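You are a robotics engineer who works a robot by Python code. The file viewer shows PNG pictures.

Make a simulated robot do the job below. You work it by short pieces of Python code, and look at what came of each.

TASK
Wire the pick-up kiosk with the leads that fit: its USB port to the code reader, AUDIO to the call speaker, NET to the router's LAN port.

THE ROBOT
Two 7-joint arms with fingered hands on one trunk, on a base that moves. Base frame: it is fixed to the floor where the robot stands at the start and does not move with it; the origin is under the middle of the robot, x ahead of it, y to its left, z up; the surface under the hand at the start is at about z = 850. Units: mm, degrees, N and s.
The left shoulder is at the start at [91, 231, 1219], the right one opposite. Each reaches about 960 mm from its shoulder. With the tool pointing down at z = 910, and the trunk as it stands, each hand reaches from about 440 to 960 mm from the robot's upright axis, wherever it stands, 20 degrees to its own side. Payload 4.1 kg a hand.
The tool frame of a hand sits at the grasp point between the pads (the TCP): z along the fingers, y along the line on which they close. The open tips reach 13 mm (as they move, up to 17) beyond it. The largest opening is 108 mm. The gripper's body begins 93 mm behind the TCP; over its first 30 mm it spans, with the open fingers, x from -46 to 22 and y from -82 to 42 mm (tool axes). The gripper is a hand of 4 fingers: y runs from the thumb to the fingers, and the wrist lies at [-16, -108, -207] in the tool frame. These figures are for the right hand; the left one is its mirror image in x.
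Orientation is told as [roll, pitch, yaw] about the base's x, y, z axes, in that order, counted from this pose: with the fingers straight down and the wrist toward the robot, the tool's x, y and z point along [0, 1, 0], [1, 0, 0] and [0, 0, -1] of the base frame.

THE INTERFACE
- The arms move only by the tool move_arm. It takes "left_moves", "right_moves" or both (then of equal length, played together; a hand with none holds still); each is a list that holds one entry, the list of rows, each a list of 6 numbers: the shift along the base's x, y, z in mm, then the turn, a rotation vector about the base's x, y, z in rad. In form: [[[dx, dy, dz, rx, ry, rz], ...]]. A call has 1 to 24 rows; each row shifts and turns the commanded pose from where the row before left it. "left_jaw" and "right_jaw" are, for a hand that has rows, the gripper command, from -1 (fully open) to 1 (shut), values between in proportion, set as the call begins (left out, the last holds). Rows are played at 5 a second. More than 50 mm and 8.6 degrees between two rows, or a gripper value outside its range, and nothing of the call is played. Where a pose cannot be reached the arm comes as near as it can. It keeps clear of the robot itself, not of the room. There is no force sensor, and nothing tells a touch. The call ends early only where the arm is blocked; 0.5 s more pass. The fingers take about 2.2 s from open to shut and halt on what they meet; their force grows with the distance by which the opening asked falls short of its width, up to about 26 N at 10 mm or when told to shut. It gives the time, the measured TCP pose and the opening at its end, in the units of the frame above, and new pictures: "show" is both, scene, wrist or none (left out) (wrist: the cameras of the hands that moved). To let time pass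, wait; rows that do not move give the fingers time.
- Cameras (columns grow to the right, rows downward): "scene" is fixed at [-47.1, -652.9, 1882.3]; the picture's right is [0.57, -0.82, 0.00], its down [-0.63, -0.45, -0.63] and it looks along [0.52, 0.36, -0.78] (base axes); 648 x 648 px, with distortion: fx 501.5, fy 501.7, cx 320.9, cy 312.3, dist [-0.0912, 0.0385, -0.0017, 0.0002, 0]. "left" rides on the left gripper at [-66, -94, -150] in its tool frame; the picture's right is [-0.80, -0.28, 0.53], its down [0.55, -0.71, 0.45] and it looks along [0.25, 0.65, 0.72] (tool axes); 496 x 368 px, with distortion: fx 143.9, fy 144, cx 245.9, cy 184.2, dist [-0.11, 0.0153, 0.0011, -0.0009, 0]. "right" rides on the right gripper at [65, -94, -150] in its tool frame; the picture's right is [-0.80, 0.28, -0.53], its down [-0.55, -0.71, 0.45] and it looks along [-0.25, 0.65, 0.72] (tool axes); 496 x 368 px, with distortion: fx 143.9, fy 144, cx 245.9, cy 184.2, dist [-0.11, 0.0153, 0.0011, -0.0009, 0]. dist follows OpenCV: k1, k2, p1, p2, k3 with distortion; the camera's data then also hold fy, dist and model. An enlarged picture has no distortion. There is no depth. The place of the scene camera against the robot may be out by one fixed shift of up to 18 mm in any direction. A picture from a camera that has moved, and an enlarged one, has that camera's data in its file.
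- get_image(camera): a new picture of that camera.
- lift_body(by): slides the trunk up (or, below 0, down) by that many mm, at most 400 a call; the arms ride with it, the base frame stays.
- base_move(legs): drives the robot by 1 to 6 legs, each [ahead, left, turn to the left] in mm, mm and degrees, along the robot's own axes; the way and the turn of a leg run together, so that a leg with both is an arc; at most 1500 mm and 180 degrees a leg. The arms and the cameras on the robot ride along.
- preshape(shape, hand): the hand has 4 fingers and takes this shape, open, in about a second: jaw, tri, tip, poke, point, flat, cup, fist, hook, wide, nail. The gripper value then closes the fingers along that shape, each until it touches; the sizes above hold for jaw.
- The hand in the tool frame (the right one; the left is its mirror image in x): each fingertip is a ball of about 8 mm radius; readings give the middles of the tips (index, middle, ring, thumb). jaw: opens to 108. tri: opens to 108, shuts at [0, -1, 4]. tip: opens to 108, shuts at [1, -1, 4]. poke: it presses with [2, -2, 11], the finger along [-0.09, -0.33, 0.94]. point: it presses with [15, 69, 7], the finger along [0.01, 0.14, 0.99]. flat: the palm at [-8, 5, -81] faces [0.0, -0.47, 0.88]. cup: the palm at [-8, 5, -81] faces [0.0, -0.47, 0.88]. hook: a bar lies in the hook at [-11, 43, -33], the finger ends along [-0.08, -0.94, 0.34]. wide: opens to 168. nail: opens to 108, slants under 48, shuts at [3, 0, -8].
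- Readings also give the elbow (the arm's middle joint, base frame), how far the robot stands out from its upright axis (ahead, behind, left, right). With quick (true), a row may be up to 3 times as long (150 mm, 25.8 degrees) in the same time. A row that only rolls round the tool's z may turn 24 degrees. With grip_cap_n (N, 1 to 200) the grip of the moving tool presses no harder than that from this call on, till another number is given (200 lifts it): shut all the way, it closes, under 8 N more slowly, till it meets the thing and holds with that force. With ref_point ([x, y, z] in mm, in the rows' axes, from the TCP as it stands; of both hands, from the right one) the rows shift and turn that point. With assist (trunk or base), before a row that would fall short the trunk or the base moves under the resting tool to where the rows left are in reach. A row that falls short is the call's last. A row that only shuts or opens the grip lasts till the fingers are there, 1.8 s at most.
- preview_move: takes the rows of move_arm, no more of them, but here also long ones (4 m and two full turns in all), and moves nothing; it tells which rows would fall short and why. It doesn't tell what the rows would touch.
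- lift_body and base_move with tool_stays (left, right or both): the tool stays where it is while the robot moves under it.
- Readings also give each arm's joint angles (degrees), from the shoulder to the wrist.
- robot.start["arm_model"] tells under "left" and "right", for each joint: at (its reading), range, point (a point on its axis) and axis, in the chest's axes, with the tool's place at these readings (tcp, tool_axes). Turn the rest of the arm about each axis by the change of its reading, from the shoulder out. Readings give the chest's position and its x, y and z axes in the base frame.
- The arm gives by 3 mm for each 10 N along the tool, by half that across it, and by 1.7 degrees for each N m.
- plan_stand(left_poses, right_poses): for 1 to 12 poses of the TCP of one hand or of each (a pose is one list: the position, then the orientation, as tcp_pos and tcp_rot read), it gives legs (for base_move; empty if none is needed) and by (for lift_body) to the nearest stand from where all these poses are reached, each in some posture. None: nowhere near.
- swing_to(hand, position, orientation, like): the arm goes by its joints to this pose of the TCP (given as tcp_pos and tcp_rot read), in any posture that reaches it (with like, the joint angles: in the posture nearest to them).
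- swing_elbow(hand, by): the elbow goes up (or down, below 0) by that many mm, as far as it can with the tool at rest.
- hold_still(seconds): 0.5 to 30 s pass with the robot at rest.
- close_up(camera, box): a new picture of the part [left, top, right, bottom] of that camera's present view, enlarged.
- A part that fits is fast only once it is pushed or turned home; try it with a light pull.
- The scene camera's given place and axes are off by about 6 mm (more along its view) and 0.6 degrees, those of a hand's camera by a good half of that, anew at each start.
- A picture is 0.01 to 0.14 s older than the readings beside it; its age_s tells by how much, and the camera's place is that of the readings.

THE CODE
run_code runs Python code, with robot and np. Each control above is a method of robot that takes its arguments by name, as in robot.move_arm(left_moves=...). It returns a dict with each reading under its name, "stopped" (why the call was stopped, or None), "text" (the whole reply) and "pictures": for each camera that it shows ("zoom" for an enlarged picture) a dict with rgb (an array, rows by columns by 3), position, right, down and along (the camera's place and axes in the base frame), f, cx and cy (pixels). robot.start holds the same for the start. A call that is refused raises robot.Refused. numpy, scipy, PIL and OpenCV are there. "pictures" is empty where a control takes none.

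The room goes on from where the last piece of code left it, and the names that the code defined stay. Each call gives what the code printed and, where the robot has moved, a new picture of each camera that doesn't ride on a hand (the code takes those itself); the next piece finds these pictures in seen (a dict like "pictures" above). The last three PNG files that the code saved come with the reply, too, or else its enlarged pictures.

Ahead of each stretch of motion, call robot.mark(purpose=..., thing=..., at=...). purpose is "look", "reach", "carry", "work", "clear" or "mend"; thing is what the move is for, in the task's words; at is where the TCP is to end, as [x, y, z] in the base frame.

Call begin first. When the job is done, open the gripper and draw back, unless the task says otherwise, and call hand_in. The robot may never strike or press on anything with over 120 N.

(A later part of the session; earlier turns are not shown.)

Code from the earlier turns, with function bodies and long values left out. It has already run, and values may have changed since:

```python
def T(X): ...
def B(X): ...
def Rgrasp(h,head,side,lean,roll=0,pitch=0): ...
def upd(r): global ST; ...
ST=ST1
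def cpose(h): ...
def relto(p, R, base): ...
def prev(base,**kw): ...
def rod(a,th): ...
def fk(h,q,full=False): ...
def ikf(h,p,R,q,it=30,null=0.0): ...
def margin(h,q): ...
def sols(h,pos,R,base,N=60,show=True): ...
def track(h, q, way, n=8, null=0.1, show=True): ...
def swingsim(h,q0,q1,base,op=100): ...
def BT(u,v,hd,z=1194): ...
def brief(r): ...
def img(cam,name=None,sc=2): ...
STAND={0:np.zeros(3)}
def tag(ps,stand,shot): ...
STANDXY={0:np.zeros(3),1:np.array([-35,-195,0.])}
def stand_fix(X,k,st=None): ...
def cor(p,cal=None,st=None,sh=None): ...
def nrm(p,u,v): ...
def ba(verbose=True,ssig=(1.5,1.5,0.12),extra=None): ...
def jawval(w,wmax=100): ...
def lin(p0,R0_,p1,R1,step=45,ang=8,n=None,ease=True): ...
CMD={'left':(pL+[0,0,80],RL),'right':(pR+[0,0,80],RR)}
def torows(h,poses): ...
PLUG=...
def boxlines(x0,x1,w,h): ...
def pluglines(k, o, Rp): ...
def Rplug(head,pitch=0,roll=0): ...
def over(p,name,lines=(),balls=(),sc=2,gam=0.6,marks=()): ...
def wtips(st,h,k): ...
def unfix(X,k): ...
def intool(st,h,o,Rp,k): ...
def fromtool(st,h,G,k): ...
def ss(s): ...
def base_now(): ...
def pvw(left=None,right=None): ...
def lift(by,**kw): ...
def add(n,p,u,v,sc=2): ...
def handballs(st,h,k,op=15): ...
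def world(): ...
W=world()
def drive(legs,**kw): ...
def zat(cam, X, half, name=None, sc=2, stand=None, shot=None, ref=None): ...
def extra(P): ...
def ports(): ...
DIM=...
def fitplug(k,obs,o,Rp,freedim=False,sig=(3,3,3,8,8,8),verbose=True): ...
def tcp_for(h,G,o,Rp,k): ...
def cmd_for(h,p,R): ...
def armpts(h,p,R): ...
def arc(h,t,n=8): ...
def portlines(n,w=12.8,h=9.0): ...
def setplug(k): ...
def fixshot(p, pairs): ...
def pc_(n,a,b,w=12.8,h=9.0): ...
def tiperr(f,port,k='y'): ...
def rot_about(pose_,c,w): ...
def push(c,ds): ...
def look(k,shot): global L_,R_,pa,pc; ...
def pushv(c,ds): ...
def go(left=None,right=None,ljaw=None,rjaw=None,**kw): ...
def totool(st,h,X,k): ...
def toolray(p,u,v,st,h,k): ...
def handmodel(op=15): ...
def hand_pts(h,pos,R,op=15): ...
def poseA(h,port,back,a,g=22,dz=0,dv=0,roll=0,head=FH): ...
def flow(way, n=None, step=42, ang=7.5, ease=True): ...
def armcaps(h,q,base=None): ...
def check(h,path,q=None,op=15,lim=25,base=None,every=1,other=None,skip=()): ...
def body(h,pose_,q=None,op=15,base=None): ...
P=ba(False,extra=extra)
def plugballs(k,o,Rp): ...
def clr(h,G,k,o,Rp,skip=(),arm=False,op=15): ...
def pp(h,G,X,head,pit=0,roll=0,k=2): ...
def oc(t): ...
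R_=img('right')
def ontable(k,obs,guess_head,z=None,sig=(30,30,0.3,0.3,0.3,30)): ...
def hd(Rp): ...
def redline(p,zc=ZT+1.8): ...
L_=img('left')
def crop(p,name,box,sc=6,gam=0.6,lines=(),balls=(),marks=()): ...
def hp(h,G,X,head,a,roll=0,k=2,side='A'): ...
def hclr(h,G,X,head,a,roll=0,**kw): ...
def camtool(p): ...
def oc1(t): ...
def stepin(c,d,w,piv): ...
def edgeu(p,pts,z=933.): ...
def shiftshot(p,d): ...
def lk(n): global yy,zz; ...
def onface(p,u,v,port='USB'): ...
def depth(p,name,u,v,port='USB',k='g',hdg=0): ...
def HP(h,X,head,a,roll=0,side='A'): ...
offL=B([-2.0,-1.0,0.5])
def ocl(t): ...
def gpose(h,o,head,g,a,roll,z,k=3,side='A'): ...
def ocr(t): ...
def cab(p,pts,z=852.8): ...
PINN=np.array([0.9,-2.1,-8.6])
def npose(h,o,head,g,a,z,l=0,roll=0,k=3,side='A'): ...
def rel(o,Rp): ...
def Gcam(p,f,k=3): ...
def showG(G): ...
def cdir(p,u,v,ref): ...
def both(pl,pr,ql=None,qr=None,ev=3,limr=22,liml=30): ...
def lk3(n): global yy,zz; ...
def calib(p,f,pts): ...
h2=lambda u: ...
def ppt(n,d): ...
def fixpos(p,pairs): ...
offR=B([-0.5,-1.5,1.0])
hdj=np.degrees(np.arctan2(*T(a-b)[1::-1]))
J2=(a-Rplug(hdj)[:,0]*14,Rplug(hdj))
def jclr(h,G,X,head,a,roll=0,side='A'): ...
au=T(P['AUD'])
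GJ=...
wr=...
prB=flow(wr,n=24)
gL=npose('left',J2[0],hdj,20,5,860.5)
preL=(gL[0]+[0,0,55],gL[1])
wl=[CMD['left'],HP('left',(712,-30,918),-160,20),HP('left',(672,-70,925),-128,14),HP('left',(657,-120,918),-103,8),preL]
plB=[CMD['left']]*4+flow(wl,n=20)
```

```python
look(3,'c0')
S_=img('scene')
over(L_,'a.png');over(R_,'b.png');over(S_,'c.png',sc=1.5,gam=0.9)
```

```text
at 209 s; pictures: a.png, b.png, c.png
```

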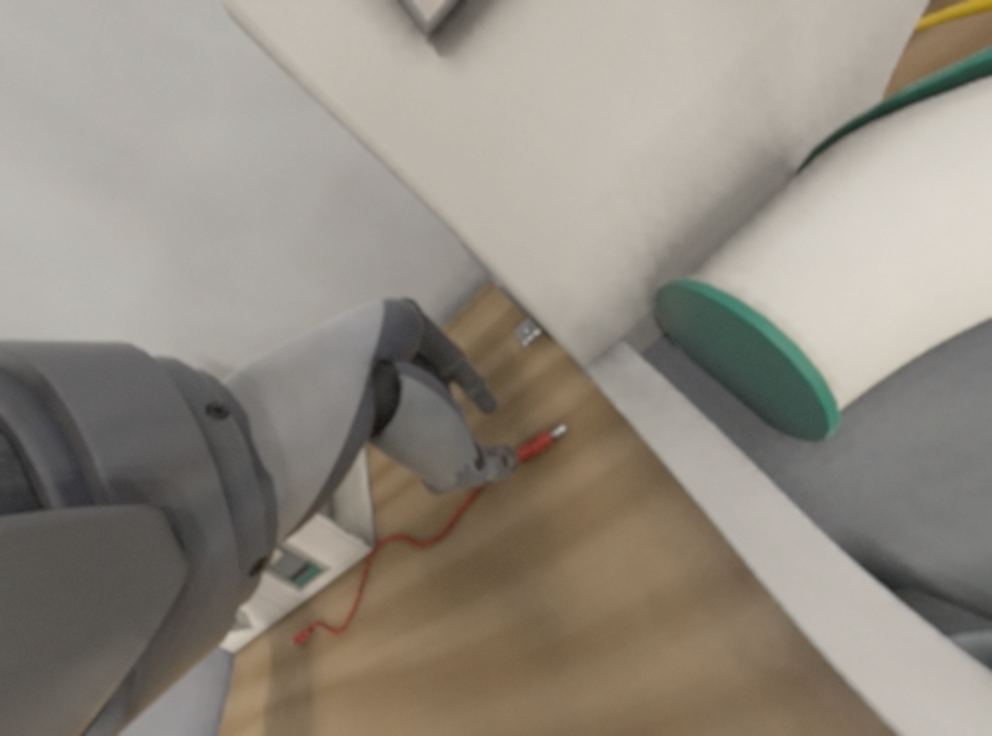

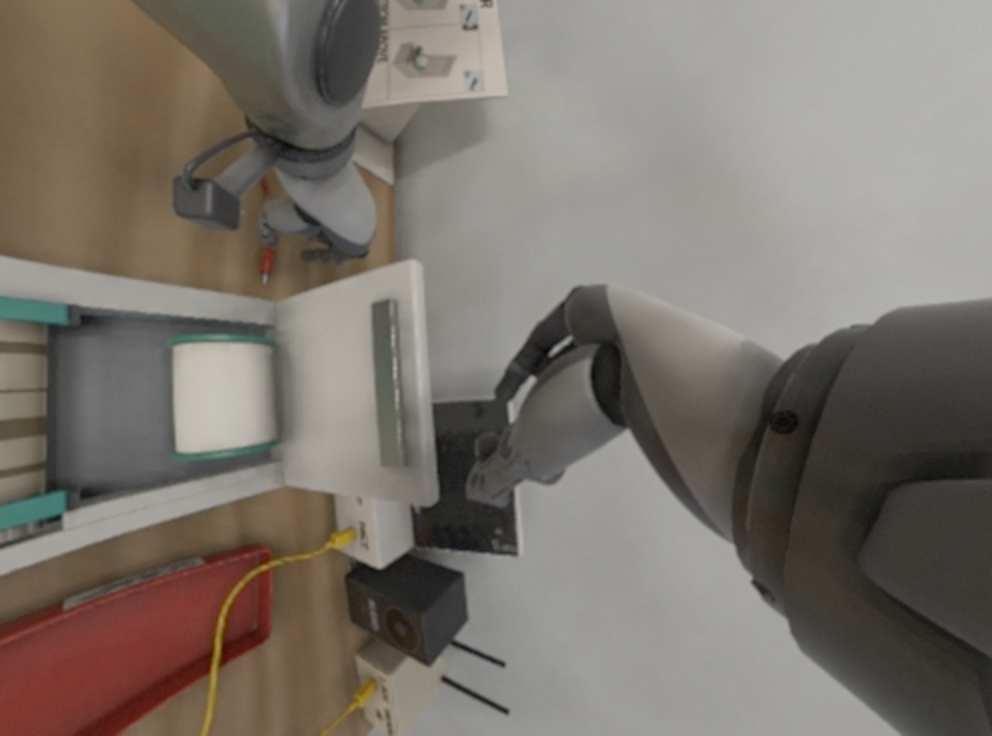

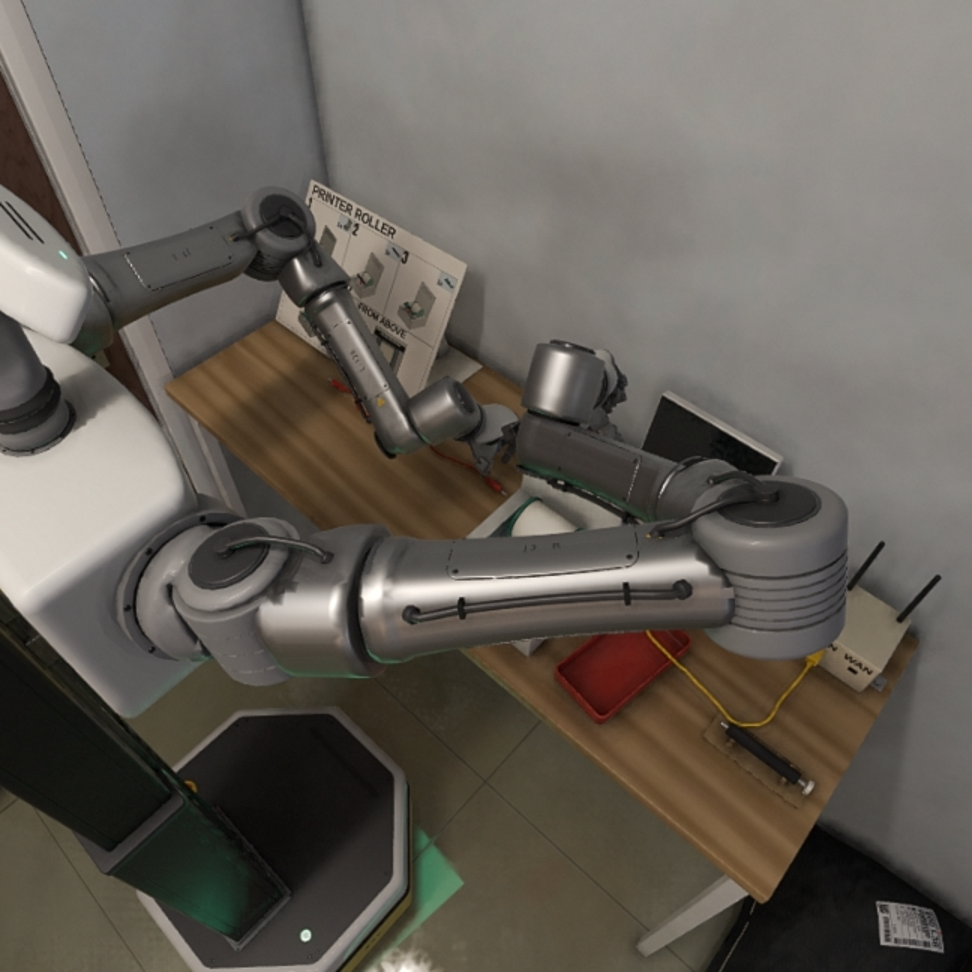

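```python
robot.mark(purpose='reach',thing='audio lead: jack for the kiosk AUDIO port',at=[float(x) for x in J2[0]])
r=upd(robot.preshape(shape='nail',hand='left'));brief(r)
look(3,'c1')
ctr=J2[0]+J2[1]@[-10,0,0]
zL=zat('left',ctr,45,None,stand=3,shot='Lc1');zR=zat('right',ctr,45,None,stand=3,shot='Rc1')
over(zL,'a.png',lines=pluglines('r',*J2),gam=0.75);over(zR,'b.png',lines=pluglines('r',*J2),gam=0.75)
print(PLUG['r'],DIM['r'])
```

```text
t=209.5 stopped=None base=[23.6, -117.5, -7.1] chestz=1332.2
 left: T=[ 655.  -151.9  909.8] rot=[5.2, 0.0, -13.9] w=105.3 nail q=[81.3, 22.9, -110.6, 99.7, 33.4, -66.9, 111.7] el=[ 508.  151. 1287.] tips=[0.1, 60.2, 2.8],[6.8, -60.5, 2.2]
 right: T=[ 666.09 -342.62 1140.8 ] rot=[-31.7, 0.1, 37.6] w=27.2 nail q=[92.0, 74.1, -107.7, 131.8, 28.1, -52.7, 51.4] el=[ 366. -630. 1443.] tips=[1.0, 21.0, -7.7],[-0.8, -21.5, -9.2]
{'L': 28, 'W': 11, 'H': 11, 'tl': 14, 'tw': 3.5, 'th': 3.5} [28.  11.  11.  12.   3.5  3.5 10. ]
at 210 s; pictures: scene, a.png, b.png
```

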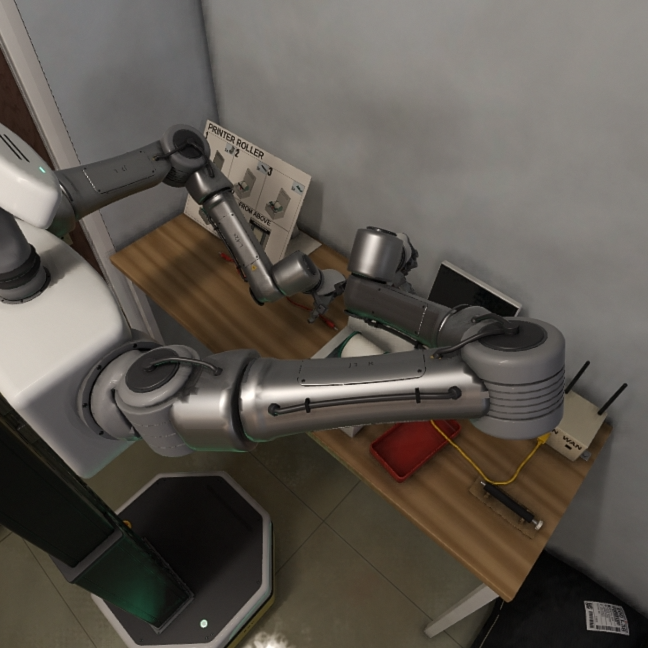

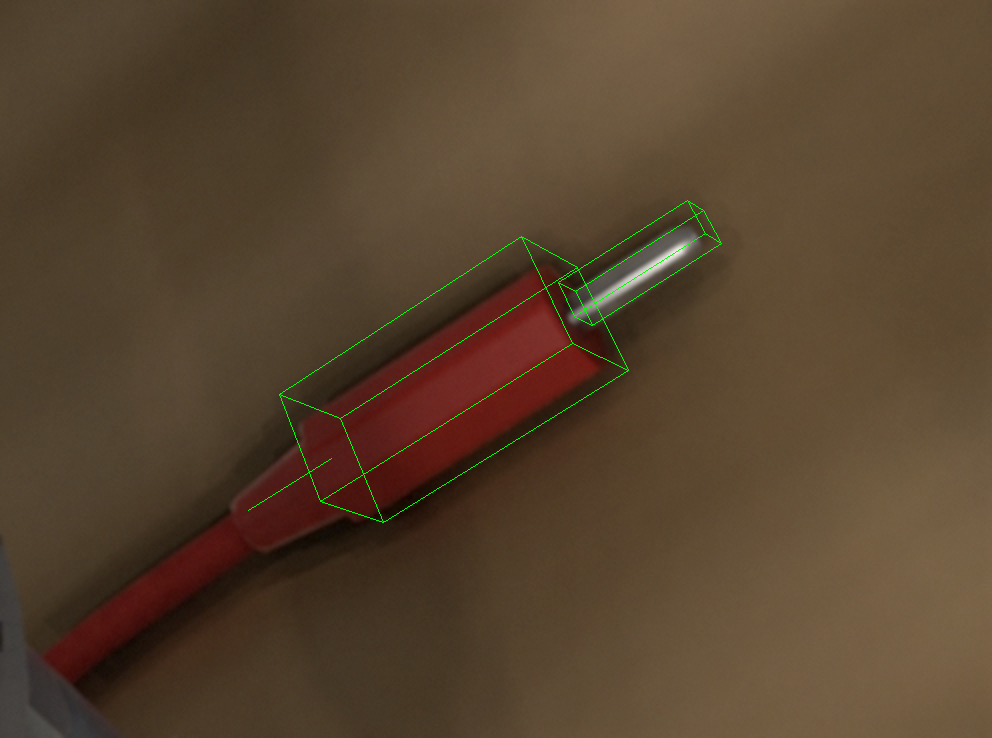

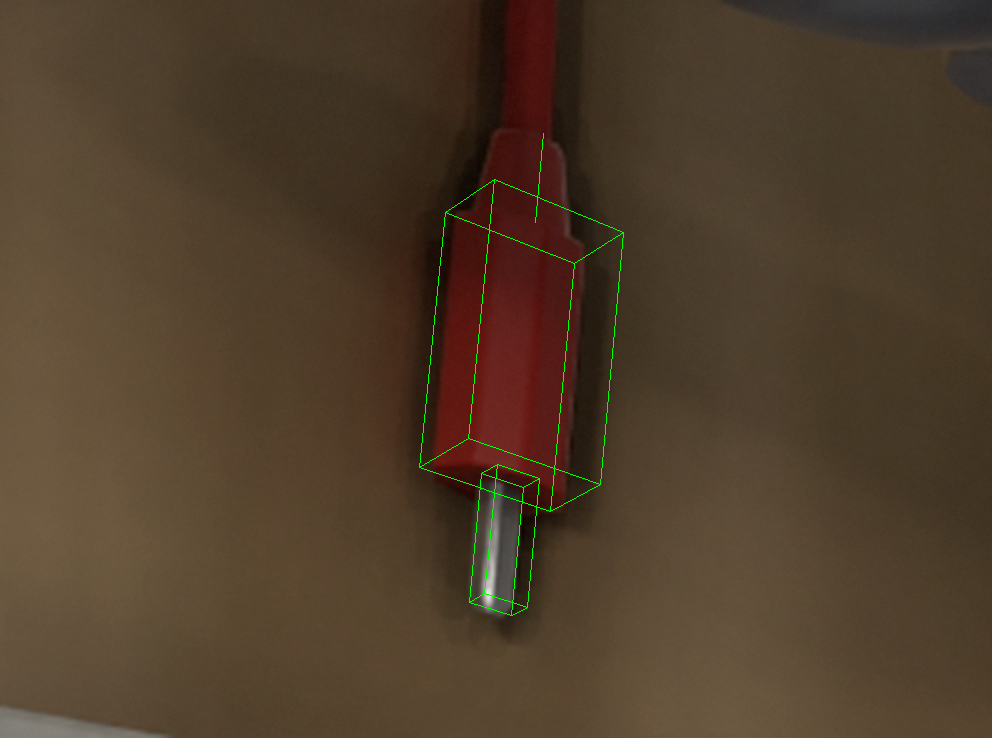

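```python
obs=[(zL,'tip',706,233),(zL,'rel',247,529),(zL,'f0',574,311),(zR,'tip',491,618),(zR,'rel',529,140),(zR,'f0',503,483)]
o,Rp,_=fitplug('r',obs,J2[0],J2[1],sig=(5,5,0.3,0.3,0.3,10))
J2=(o,Rp);hdj=hd(Rp)
print(T(o),hdj)
for g,a in ((20,5),(18,5),(14,5)):
    gL=npose('left',J2[0],hdj,g,a,860.5)
    print(T(gL[0]))
gL=npose('left',J2[0],hdj,20,5,860.5)
path=flow([CMD['left'],(gL[0]+[0,0,15],gL[1]),gL],n=6)
check('left',path,op=21,lim=25)
pvw(left=path)
print(T(CMD['left'][0]),T(cpose('left')[0]))
```

```text
plug at [ 649.46 -169.02  856.23] roll,pitch(up),head [  0.    0.  -95.6] delta [ 0.43 -0.61 -0.17  0.   -0.    0.78] dims [28.  11.  11.  12.   3.5  3.5 10. ] 
 res [1.  1.4 0.9 1.5 1.1 0.8]
[ 649.46 -169.02  856.23] -95.6026311493672
[ 653.66 -147.68  852.01]
[ 653.46 -149.67  852.01]
[ 653.07 -153.65  852.01]
0 [ 654. -147.  900.] q [  77.   23. -107.   98.   31.  -69.  108.] e 0.0 []
1 [ 654. -148.  890.] q [  73.   23. -104.   97.   29.  -70.  105.] e 0.0 []
2 [ 654. -148.  880.] q [  70.   23. -101.   95.   28.  -71.  103.] e 0.0 ['table:idx=17']
3 [ 654. -148.  869.] q [  67.   22. -100.   93.   26.  -71.  101.] e 0.0 ['table:idx=6']
4 [ 654. -148.  859.] q [ 65.  21. -98.  92.  24. -71. 100.] e 0.0 ['table:idx=-3']
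5 [ 654. -148.  852.] q [ 63.  21. -97.  91.  23. -71.  98.] e 0.0 ['table:idx=-11']
left_moves max step 10.8 0.2
every row is in reach
[ 654.61 -147.38  907.01] [ 655.  -151.9  909.8]
at 210 s; pictures: scene
```

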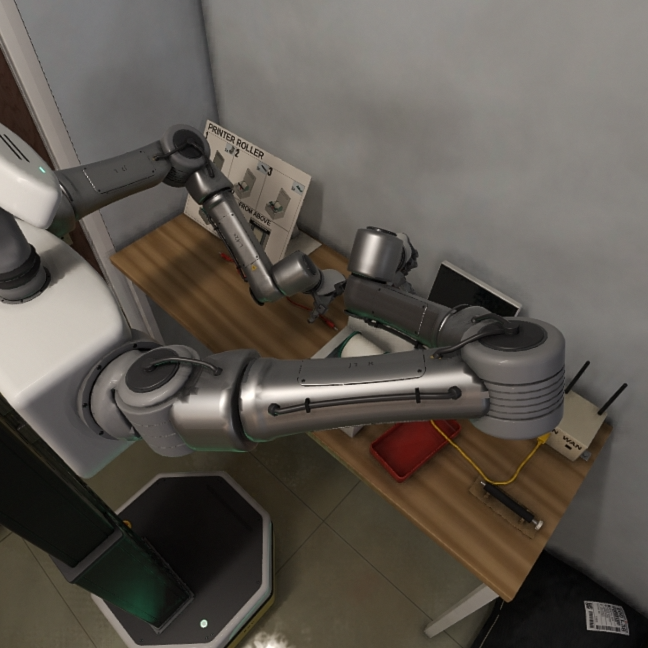

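```python
robot.mark(purpose='reach',thing='audio lead: jack for the kiosk AUDIO port',at=[float(x) for x in gL[0]])
eL=cpose('left')[0]-CMD['left'][0];print(T(eL))
tgt=(gL[0]-eL*0.8+[0,0,13],gL[1])
r=go(left=flow([CMD['left'],tgt],n=8),ljaw=jawval(22,108))
def ltips(k=3): return wtips(ST,'left',k)[[0,3]]
print('tips in plug frame',((ltips()-J2[0])@J2[1]).round(1), 'z',ltips()[:,2])
look(3,'c2')
zL=zat('left',ctr,45,None,stand=3,shot='Lc2');zR=zat('right',ctr,45,None,stand=3,shot='Rc2')
bl=[(x,8) for x in ltips()]
over(zL,'a.png',lines=pluglines('r',*J2),gam=0.75,balls=bl);over(zR,'b.png',lines=pluglines('r',*J2),gam=0.75,balls=bl)
```

```text
[ 0.4  -4.52  2.79]
 err left [-0.13 -3.23  3.42] [ 0.29 -0.07 -0.1 ]
t=211.6 stopped=None base=[23.6, -117.5, -7.1] chestz=1332.4
 left: T=[ 653.21 -147.29  866.2 ] rot=[5.3, 0.0, -12.9] w=22.6 nail q=[77.6, 20.4, -113.1, 94.5, 30.5, -65.0, 113.7] el=[ 502.  144. 1260.] tips=[-2.1, 16.6, -7.9],[-0.4, -20.0, -9.3]
 right: T=[ 666.08 -342.52 1140.6 ] rot=[-31.7, 0.1, 37.6] w=27.2 nail q=[92.0, 74.1, -107.7, 131.8, 28.0, -52.7, 51.5] el=[ 364. -635. 1441.] tips=[1.0, 21.0, -7.7],[-0.8, -21.5, -9.2]
 >> ["left joints allow a turn about the tool's z of: [140.0, -110.0]"]
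tips in plug frame [[-19.1  18.2  17.6]
 [-20.8 -18.4  19.2]] z [873.87 875.42]
at 212 s; pictures: scene, a.png, b.png
```

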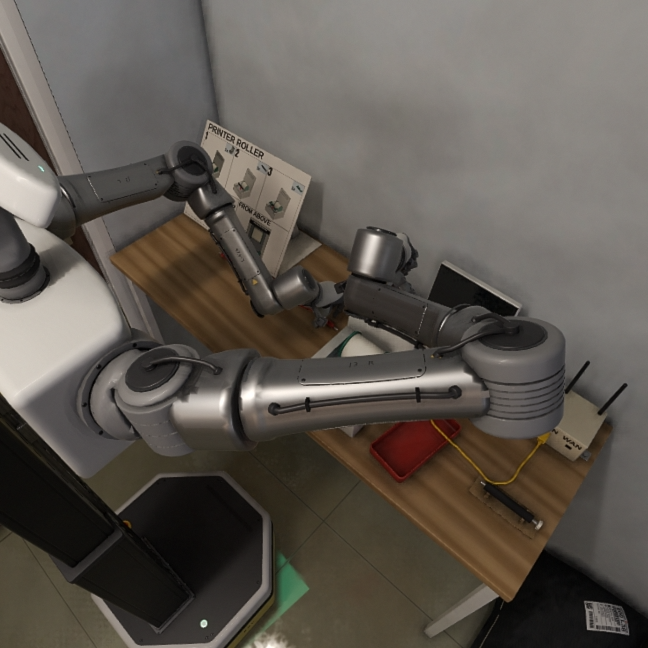

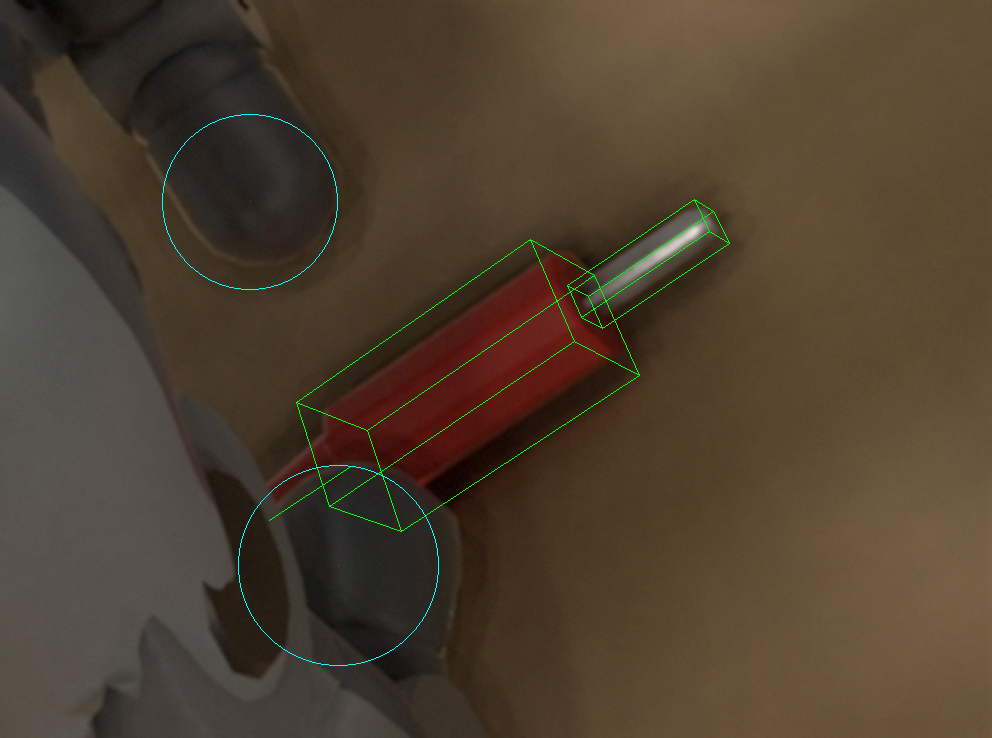

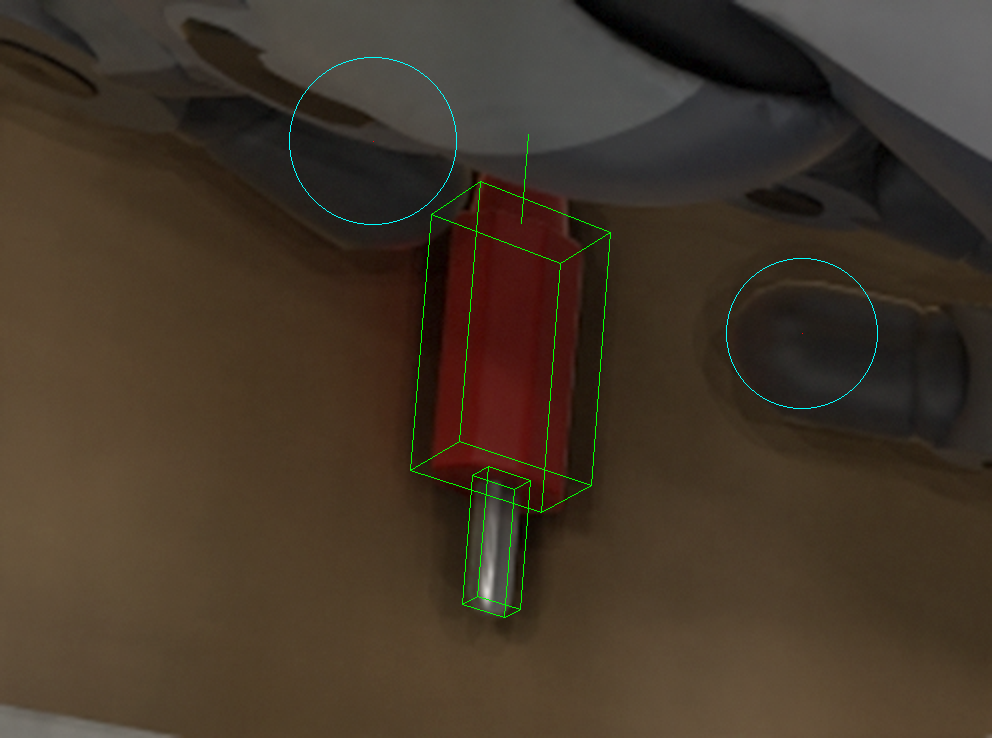

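```python
c=CMD['left']
r=go(left=[(c[0]+[0,0,-d],c[1]) for d in (6,11,14.5)])
print('tips in plug frame',((ltips()-J2[0])@J2[1]).round(1), 'z',ltips()[:,2])
look(3,'c3')
zL=zat('left',ctr,45,None,stand=3,shot='Lc3');zR=zat('right',ctr,45,None,stand=3,shot='Rc3')
bl=[(x,8) for x in ltips()]
over(zL,'a.png',gam=0.75,balls=bl);over(zR,'b.png',gam=0.75,balls=bl)
```

```text
err left [-0.68 -2.09  3.22] [ 0.29 -0.07 -0.1 ]
t=212.6 stopped=None base=[23.6, -117.5, -7.1] chestz=1332.6
 left: T=[ 652.66 -146.15  851.5 ] rot=[5.3, 0.0, -12.9] w=22.6 nail q=[76.1, 19.8, -113.4, 92.9, 29.3, -64.3, 113.7] el=[ 497.  149. 1245.] tips=[-2.6, 17.6, -7.9],[-0.4, -18.3, -10.0]
 right: T=[ 665.88 -342.54 1140.9 ] rot=[-31.7, 0.1, 37.6] w=27.2 nail q=[92.0, 74.1, -107.7, 131.8, 28.0, -52.7, 51.5] el=[ 366. -632. 1444.] tips=[1.0, 21.0, -7.7],[-0.8, -21.5, -9.2]
 >> ["left joints allow a turn about the tool's z of: [130.0, -100.0]"]
tips in plug frame [[-19.7  18.6   2.9]
 [-21.8 -17.3   5.2]] z [859.13 861.42]
at 213 s; pictures: scene, a.png, b.png
```

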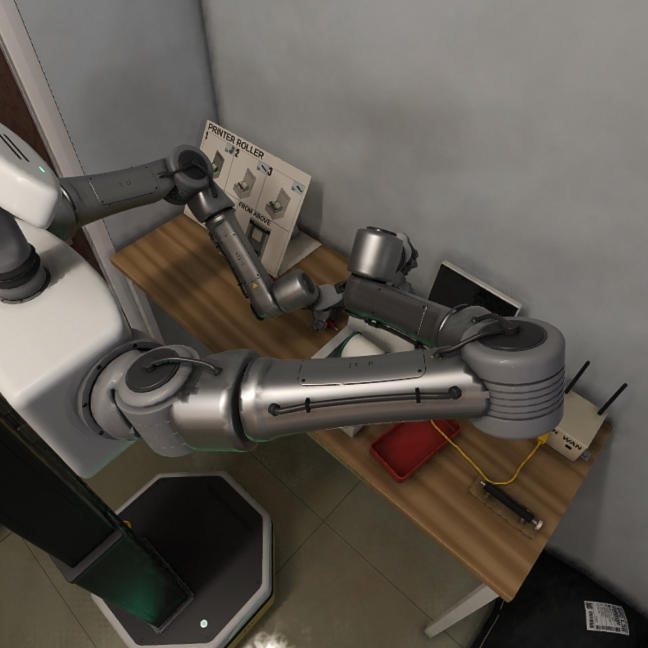

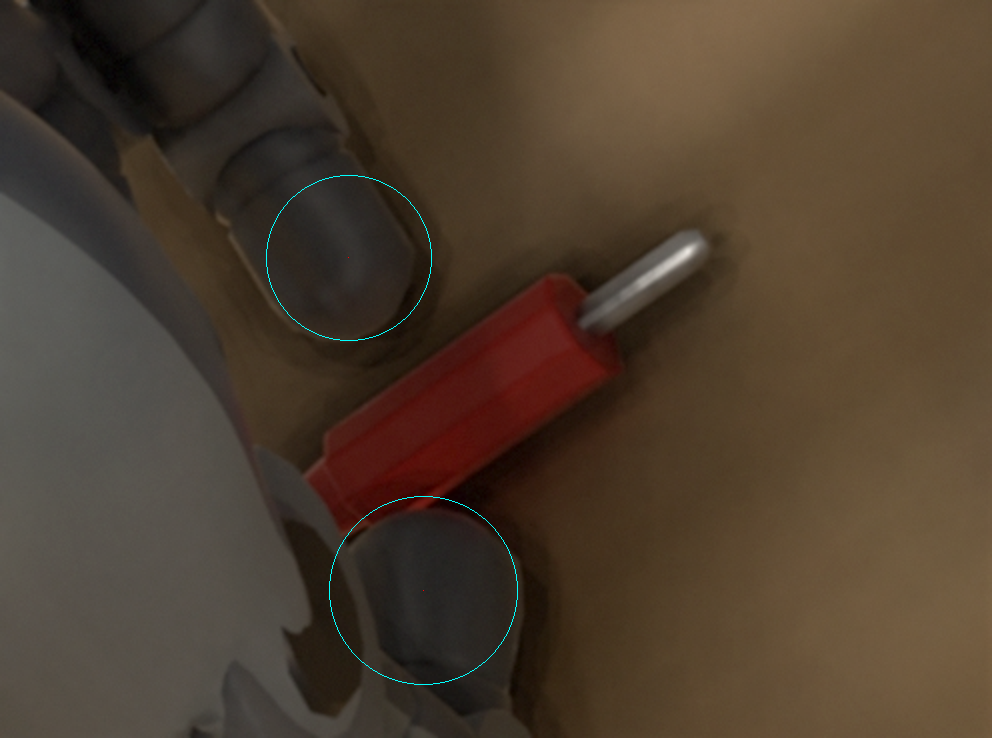

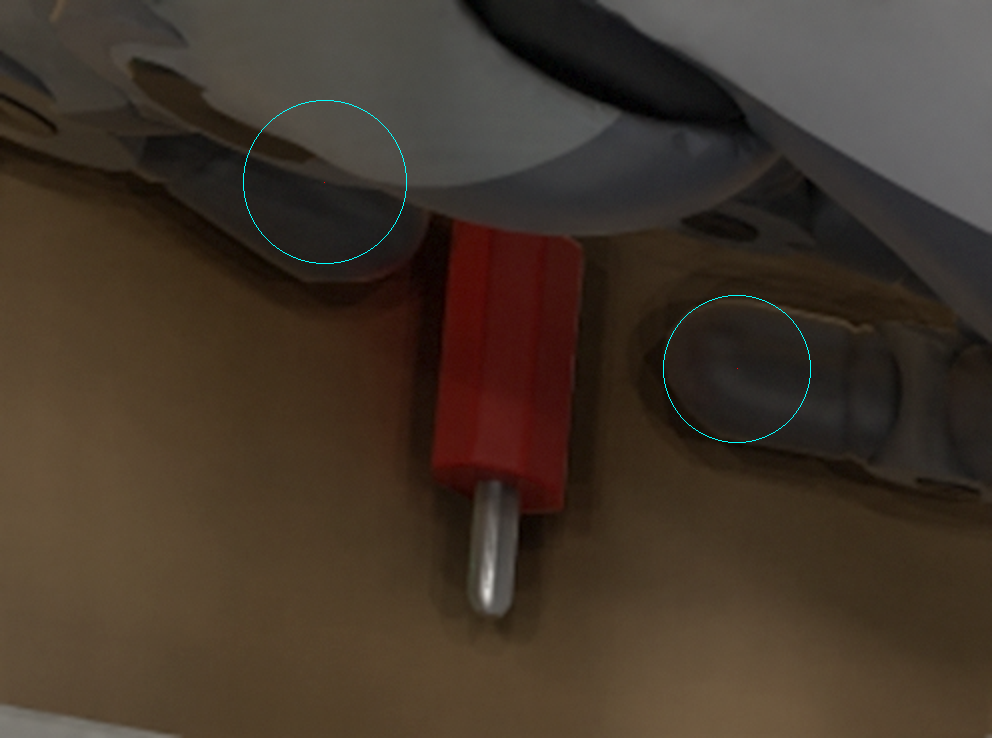

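```python
c=CMD['left']
r=go(left=[(c[0]+[0,0,-1.9]+J2[1]@[0.8,-0.3,0],c[1])])
print('tips in plug frame',((ltips()-J2[0])@J2[1]).round(1), 'z',ltips()[:,2])
```

```text
err left [ 0.24 -0.85  4.22] [ 0.25 -0.26  0.  ]
t=213.2 stopped=None base=[23.6, -117.5, -7.0] chestz=1332.7
 left: T=[ 653.21 -145.68  850.6 ] rot=[5.3, -0.2, -12.8] w=22.9 nail q=[76.0, 19.6, -113.4, 92.6, 29.2, -64.4, 113.7] el=[ 499.  145. 1244.] tips=[-2.6, 17.6, -7.9],[-0.4, -18.3, -10.0]
 right: T=[ 665.76 -342.36 1141.  ] rot=[-31.8, 0.1, 37.6] w=27.2 nail q=[91.9, 74.1, -107.7, 131.7, 28.0, -52.6, 51.4] el=[ 366. -631. 1446.] tips=[1.0, 21.0, -7.7],[-0.8, -21.5, -9.2]
 >> ["left joints allow a turn about the tool's z of: [130.0, -100.0]"]
tips in plug frame [[-20.3  19.    2.1]
 [-22.3 -16.9   4.2]] z [858.29 860.46]
at 213 s; pictures: scene
```

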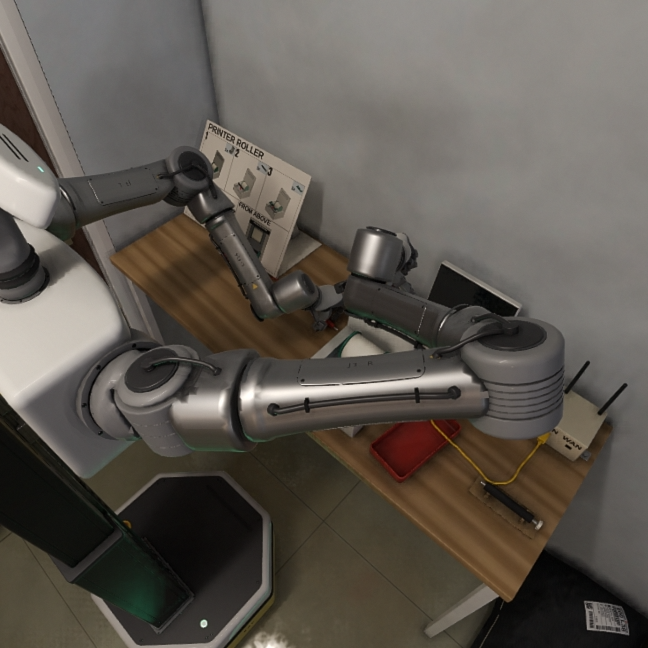

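```python
c=CMD['left']
r=go(left=[c],ljaw=1,grip_cap_n=5)
print('tips in plug frame',((ltips()-J2[0])@J2[1]).round(1), 'z',ltips()[:,2])
look(3,'c4')
zL=zat('left',ctr,45,None,stand=3,shot='Lc4');zR=zat('right',ctr,45,None,stand=3,shot='Rc4')
bl=[(x,8) for x in ltips()]
over(zL,'a.png',gam=0.75,balls=bl);over(zR,'b.png',gam=0.75,balls=bl)
```

```text
err left [-0.21 -3.63  4.62] [ 0.27 -0.16 -0.1 ]
t=214.5 stopped=None base=[23.6, -117.5, -7.1] chestz=1332.6
 left: T=[ 652.75 -148.46  851.  ] rot=[5.3, -0.1, -12.9] w=10.0 nail q=[75.9, 19.6, -113.4, 92.5, 29.2, -64.3, 113.7] el=[ 499.  145. 1244.] tips=[-3.2, 11.0, -8.6],[-2.1, -11.1, -9.5]
 right: T=[ 666.02 -342.83 1140.7 ] rot=[-31.7, 0.1, 37.6] w=27.2 nail q=[91.9, 74.1, -107.7, 131.7, 28.0, -52.6, 51.4] el=[ 366. -631. 1446.] tips=[1.0, 21.0, -7.7],[-0.8, -21.5, -9.2]
 >> ["left joints allow a turn about the tool's z of: [130.0, -100.0]"]
tips in plug frame [[-16.8  12.3   3.1]
 [-17.8  -9.8   4. ]] z [859.29 860.25]
at 214 s; pictures: scene, a.png, b.png
```

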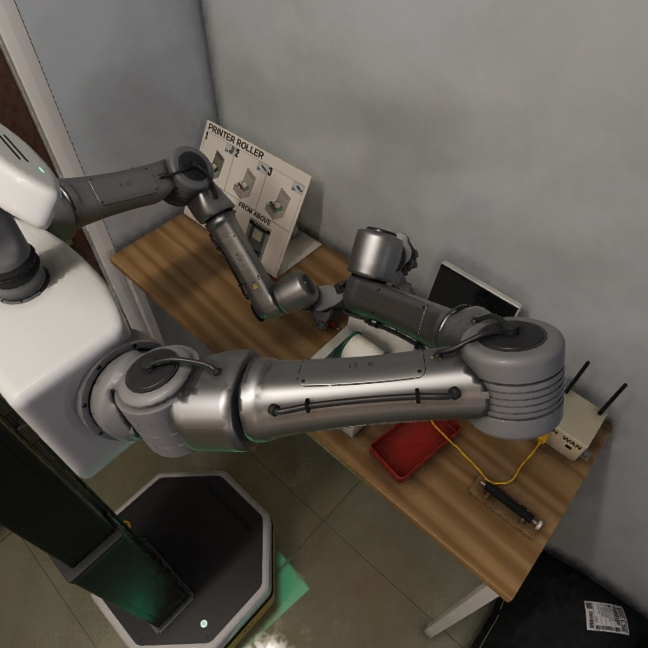

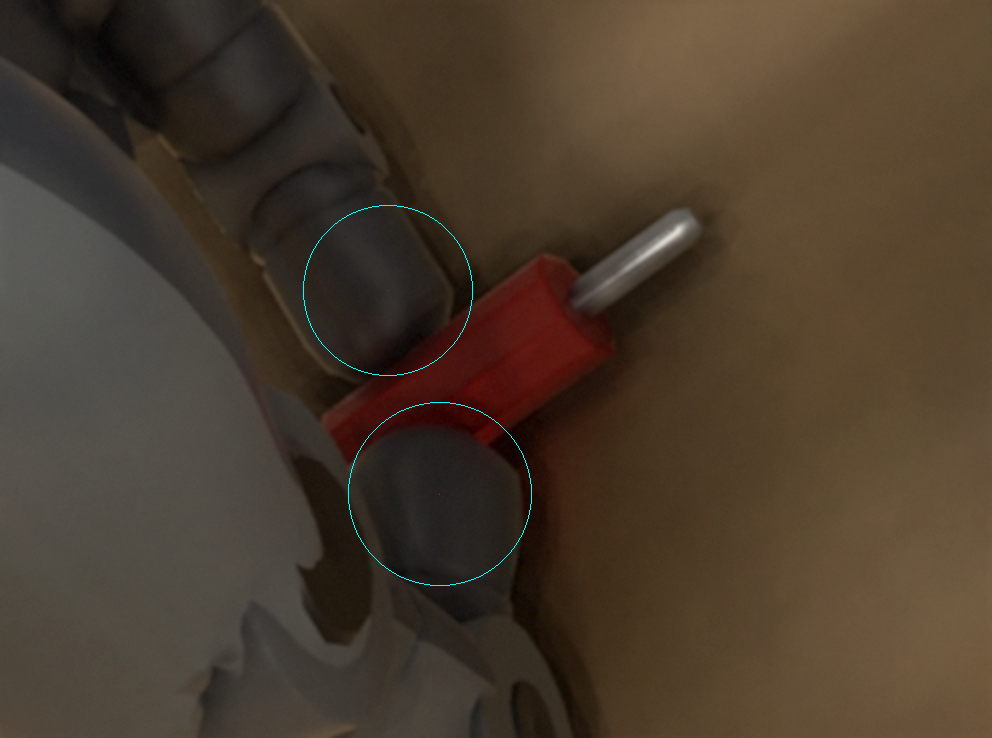

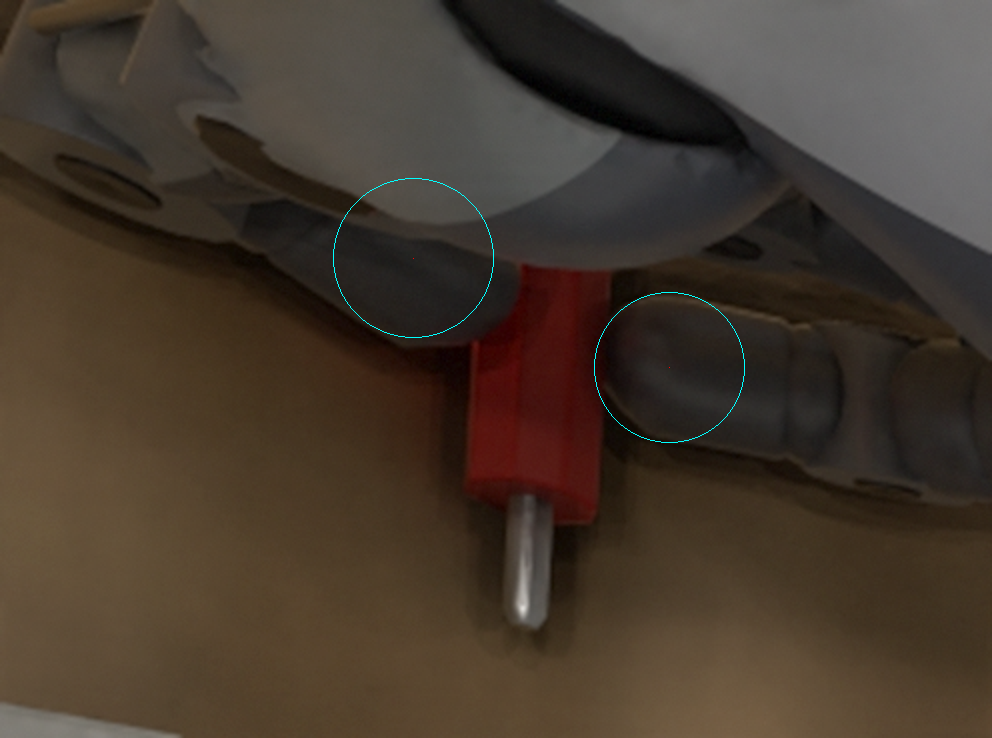

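```python
c=CMD['left']
robot.mark(purpose='carry',thing='audio lead: jack for the kiosk AUDIO port',at=[float(x) for x in P['AUD']])
r=go(left=[(c[0]+[0,0,d],c[1]) for d in (5,13,21,29,37)])
print('tips in plug frame',((ltips()-J2[0])@J2[1]).round(1), 'z',ltips()[:,2])
look(3,'c5')
ctr2=ctr+[0,0,36]
zL=zat('left',ctr2,45,None,stand=3,shot='Lc5');zR=zat('right',ctr2,45,None,stand=3,shot='Rc5')
bl=[(x,8) for x in ltips()]
over(zL,'a.png',gam=0.75,balls=bl);over(zR,'b.png',gam=0.75,balls=bl)
```

```text
err left [-1.75 -2.62  1.12] [ 0.29 -0.07 -0.1 ]
t=215.9 stopped=None base=[23.6, -117.5, -7.1] chestz=1331.4
 left: T=[ 651.21 -147.44  884.5 ] rot=[5.3, 0.0, -12.9] w=8.1 nail q=[79.2, 21.7, -111.8, 97.5, 31.8, -66.6, 113.1] el=[ 504.  151. 1269.] tips=[-2.1, 10.8, -7.8],[-2.1, -11.1, -9.5]
 right: T=[ 665.98 -342.53 1141.  ] rot=[-31.7, 0.1, 37.6] w=27.2 nail q=[92.1, 74.1, -107.7, 131.8, 28.1, -52.7, 51.4] el=[ 366. -632. 1442.] tips=[1.0, 21.0, -7.7],[-0.8, -21.5, -9.2]
 >> ["left joints allow a turn about the tool's z of: [140.0, -120.0]"]
tips in plug frame [[-18.8  10.4  35.8]
 [-18.7 -11.5  37.5]] z [892.07 893.77]
at 216 s; pictures: scene, a.png, b.png
```

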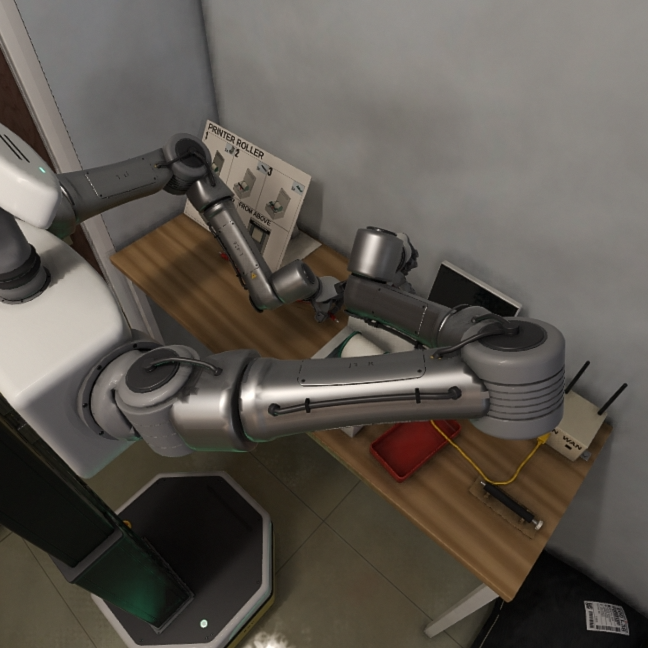

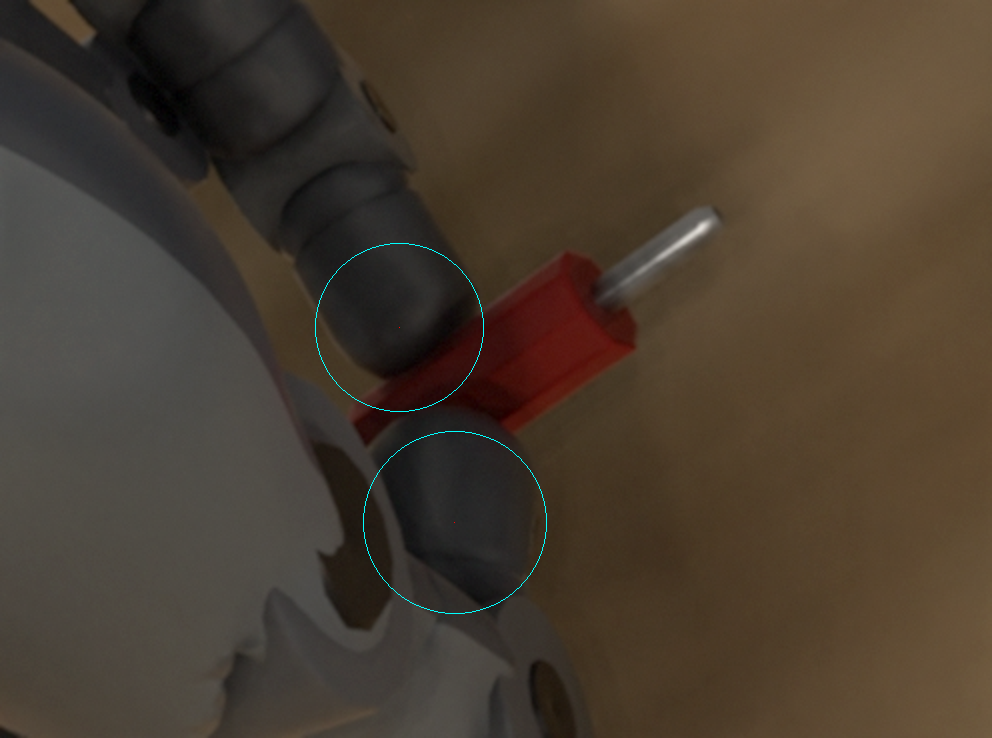

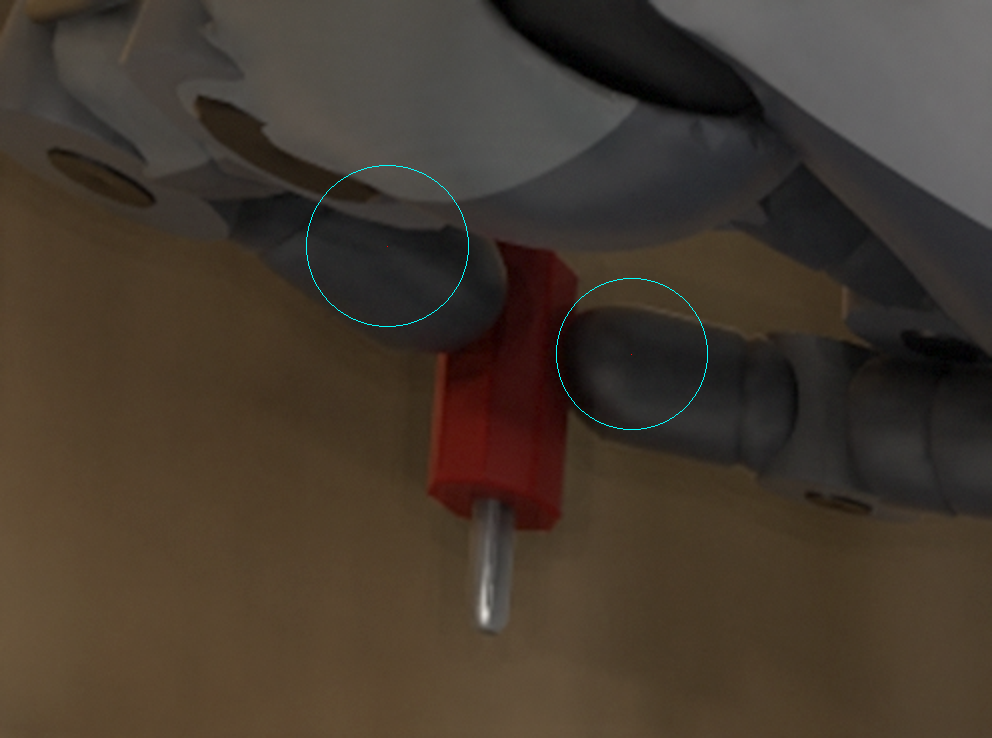

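```python
c=CMD['left']
r=go(left=[(c[0]+[0,0,d],c[1]) for d in (3,6,9,12,15)],ljaw=1,grip_cap_n=200)
look(3,'c6')
ctr2=ctr+[0,0,51]
zL=zat('left',ctr2,45,None,stand=3,shot='Lc6');zR=zat('right',ctr2,45,None,stand=3,shot='Rc6')
zS=zat('scene',ctr2,45,None)
bl=[(x,8) for x in ltips()]
over(zL,'a.png',gam=0.75);over(zR,'b.png',gam=0.75);over(zS,'c.png',gam=0.75,sc=1)
```

```text
err left [-0.2  -3.73  1.02] [ 0.31  0.03 -0.1 ]
t=217.3 stopped=None base=[23.6, -117.5, -7.1] chestz=1333.7
 left: T=[ 652.77 -148.56  899.4 ] rot=[5.3, 0.1, -12.9] w=5.0 nail q=[80.6, 22.2, -111.5, 98.7, 33.1, -66.9, 113.0] el=[ 508.  150. 1284.] tips=[-3.5, 10.9, -7.6],[-1.8, -8.9, -8.9]
 right: T=[ 665.91 -342.74 1140.6 ] rot=[-31.7, 0.1, 37.6] w=27.2 nail q=[91.7, 74.0, -107.7, 131.7, 27.7, -52.7, 51.6] el=[ 366. -634. 1444.] tips=[1.0, 21.0, -7.7],[-0.8, -21.5, -9.2]
 >> ["left joints allow a turn about the tool's z of: [150.0, -120.0]"]
at 217 s; pictures: scene, a.png, b.png, c.png
```

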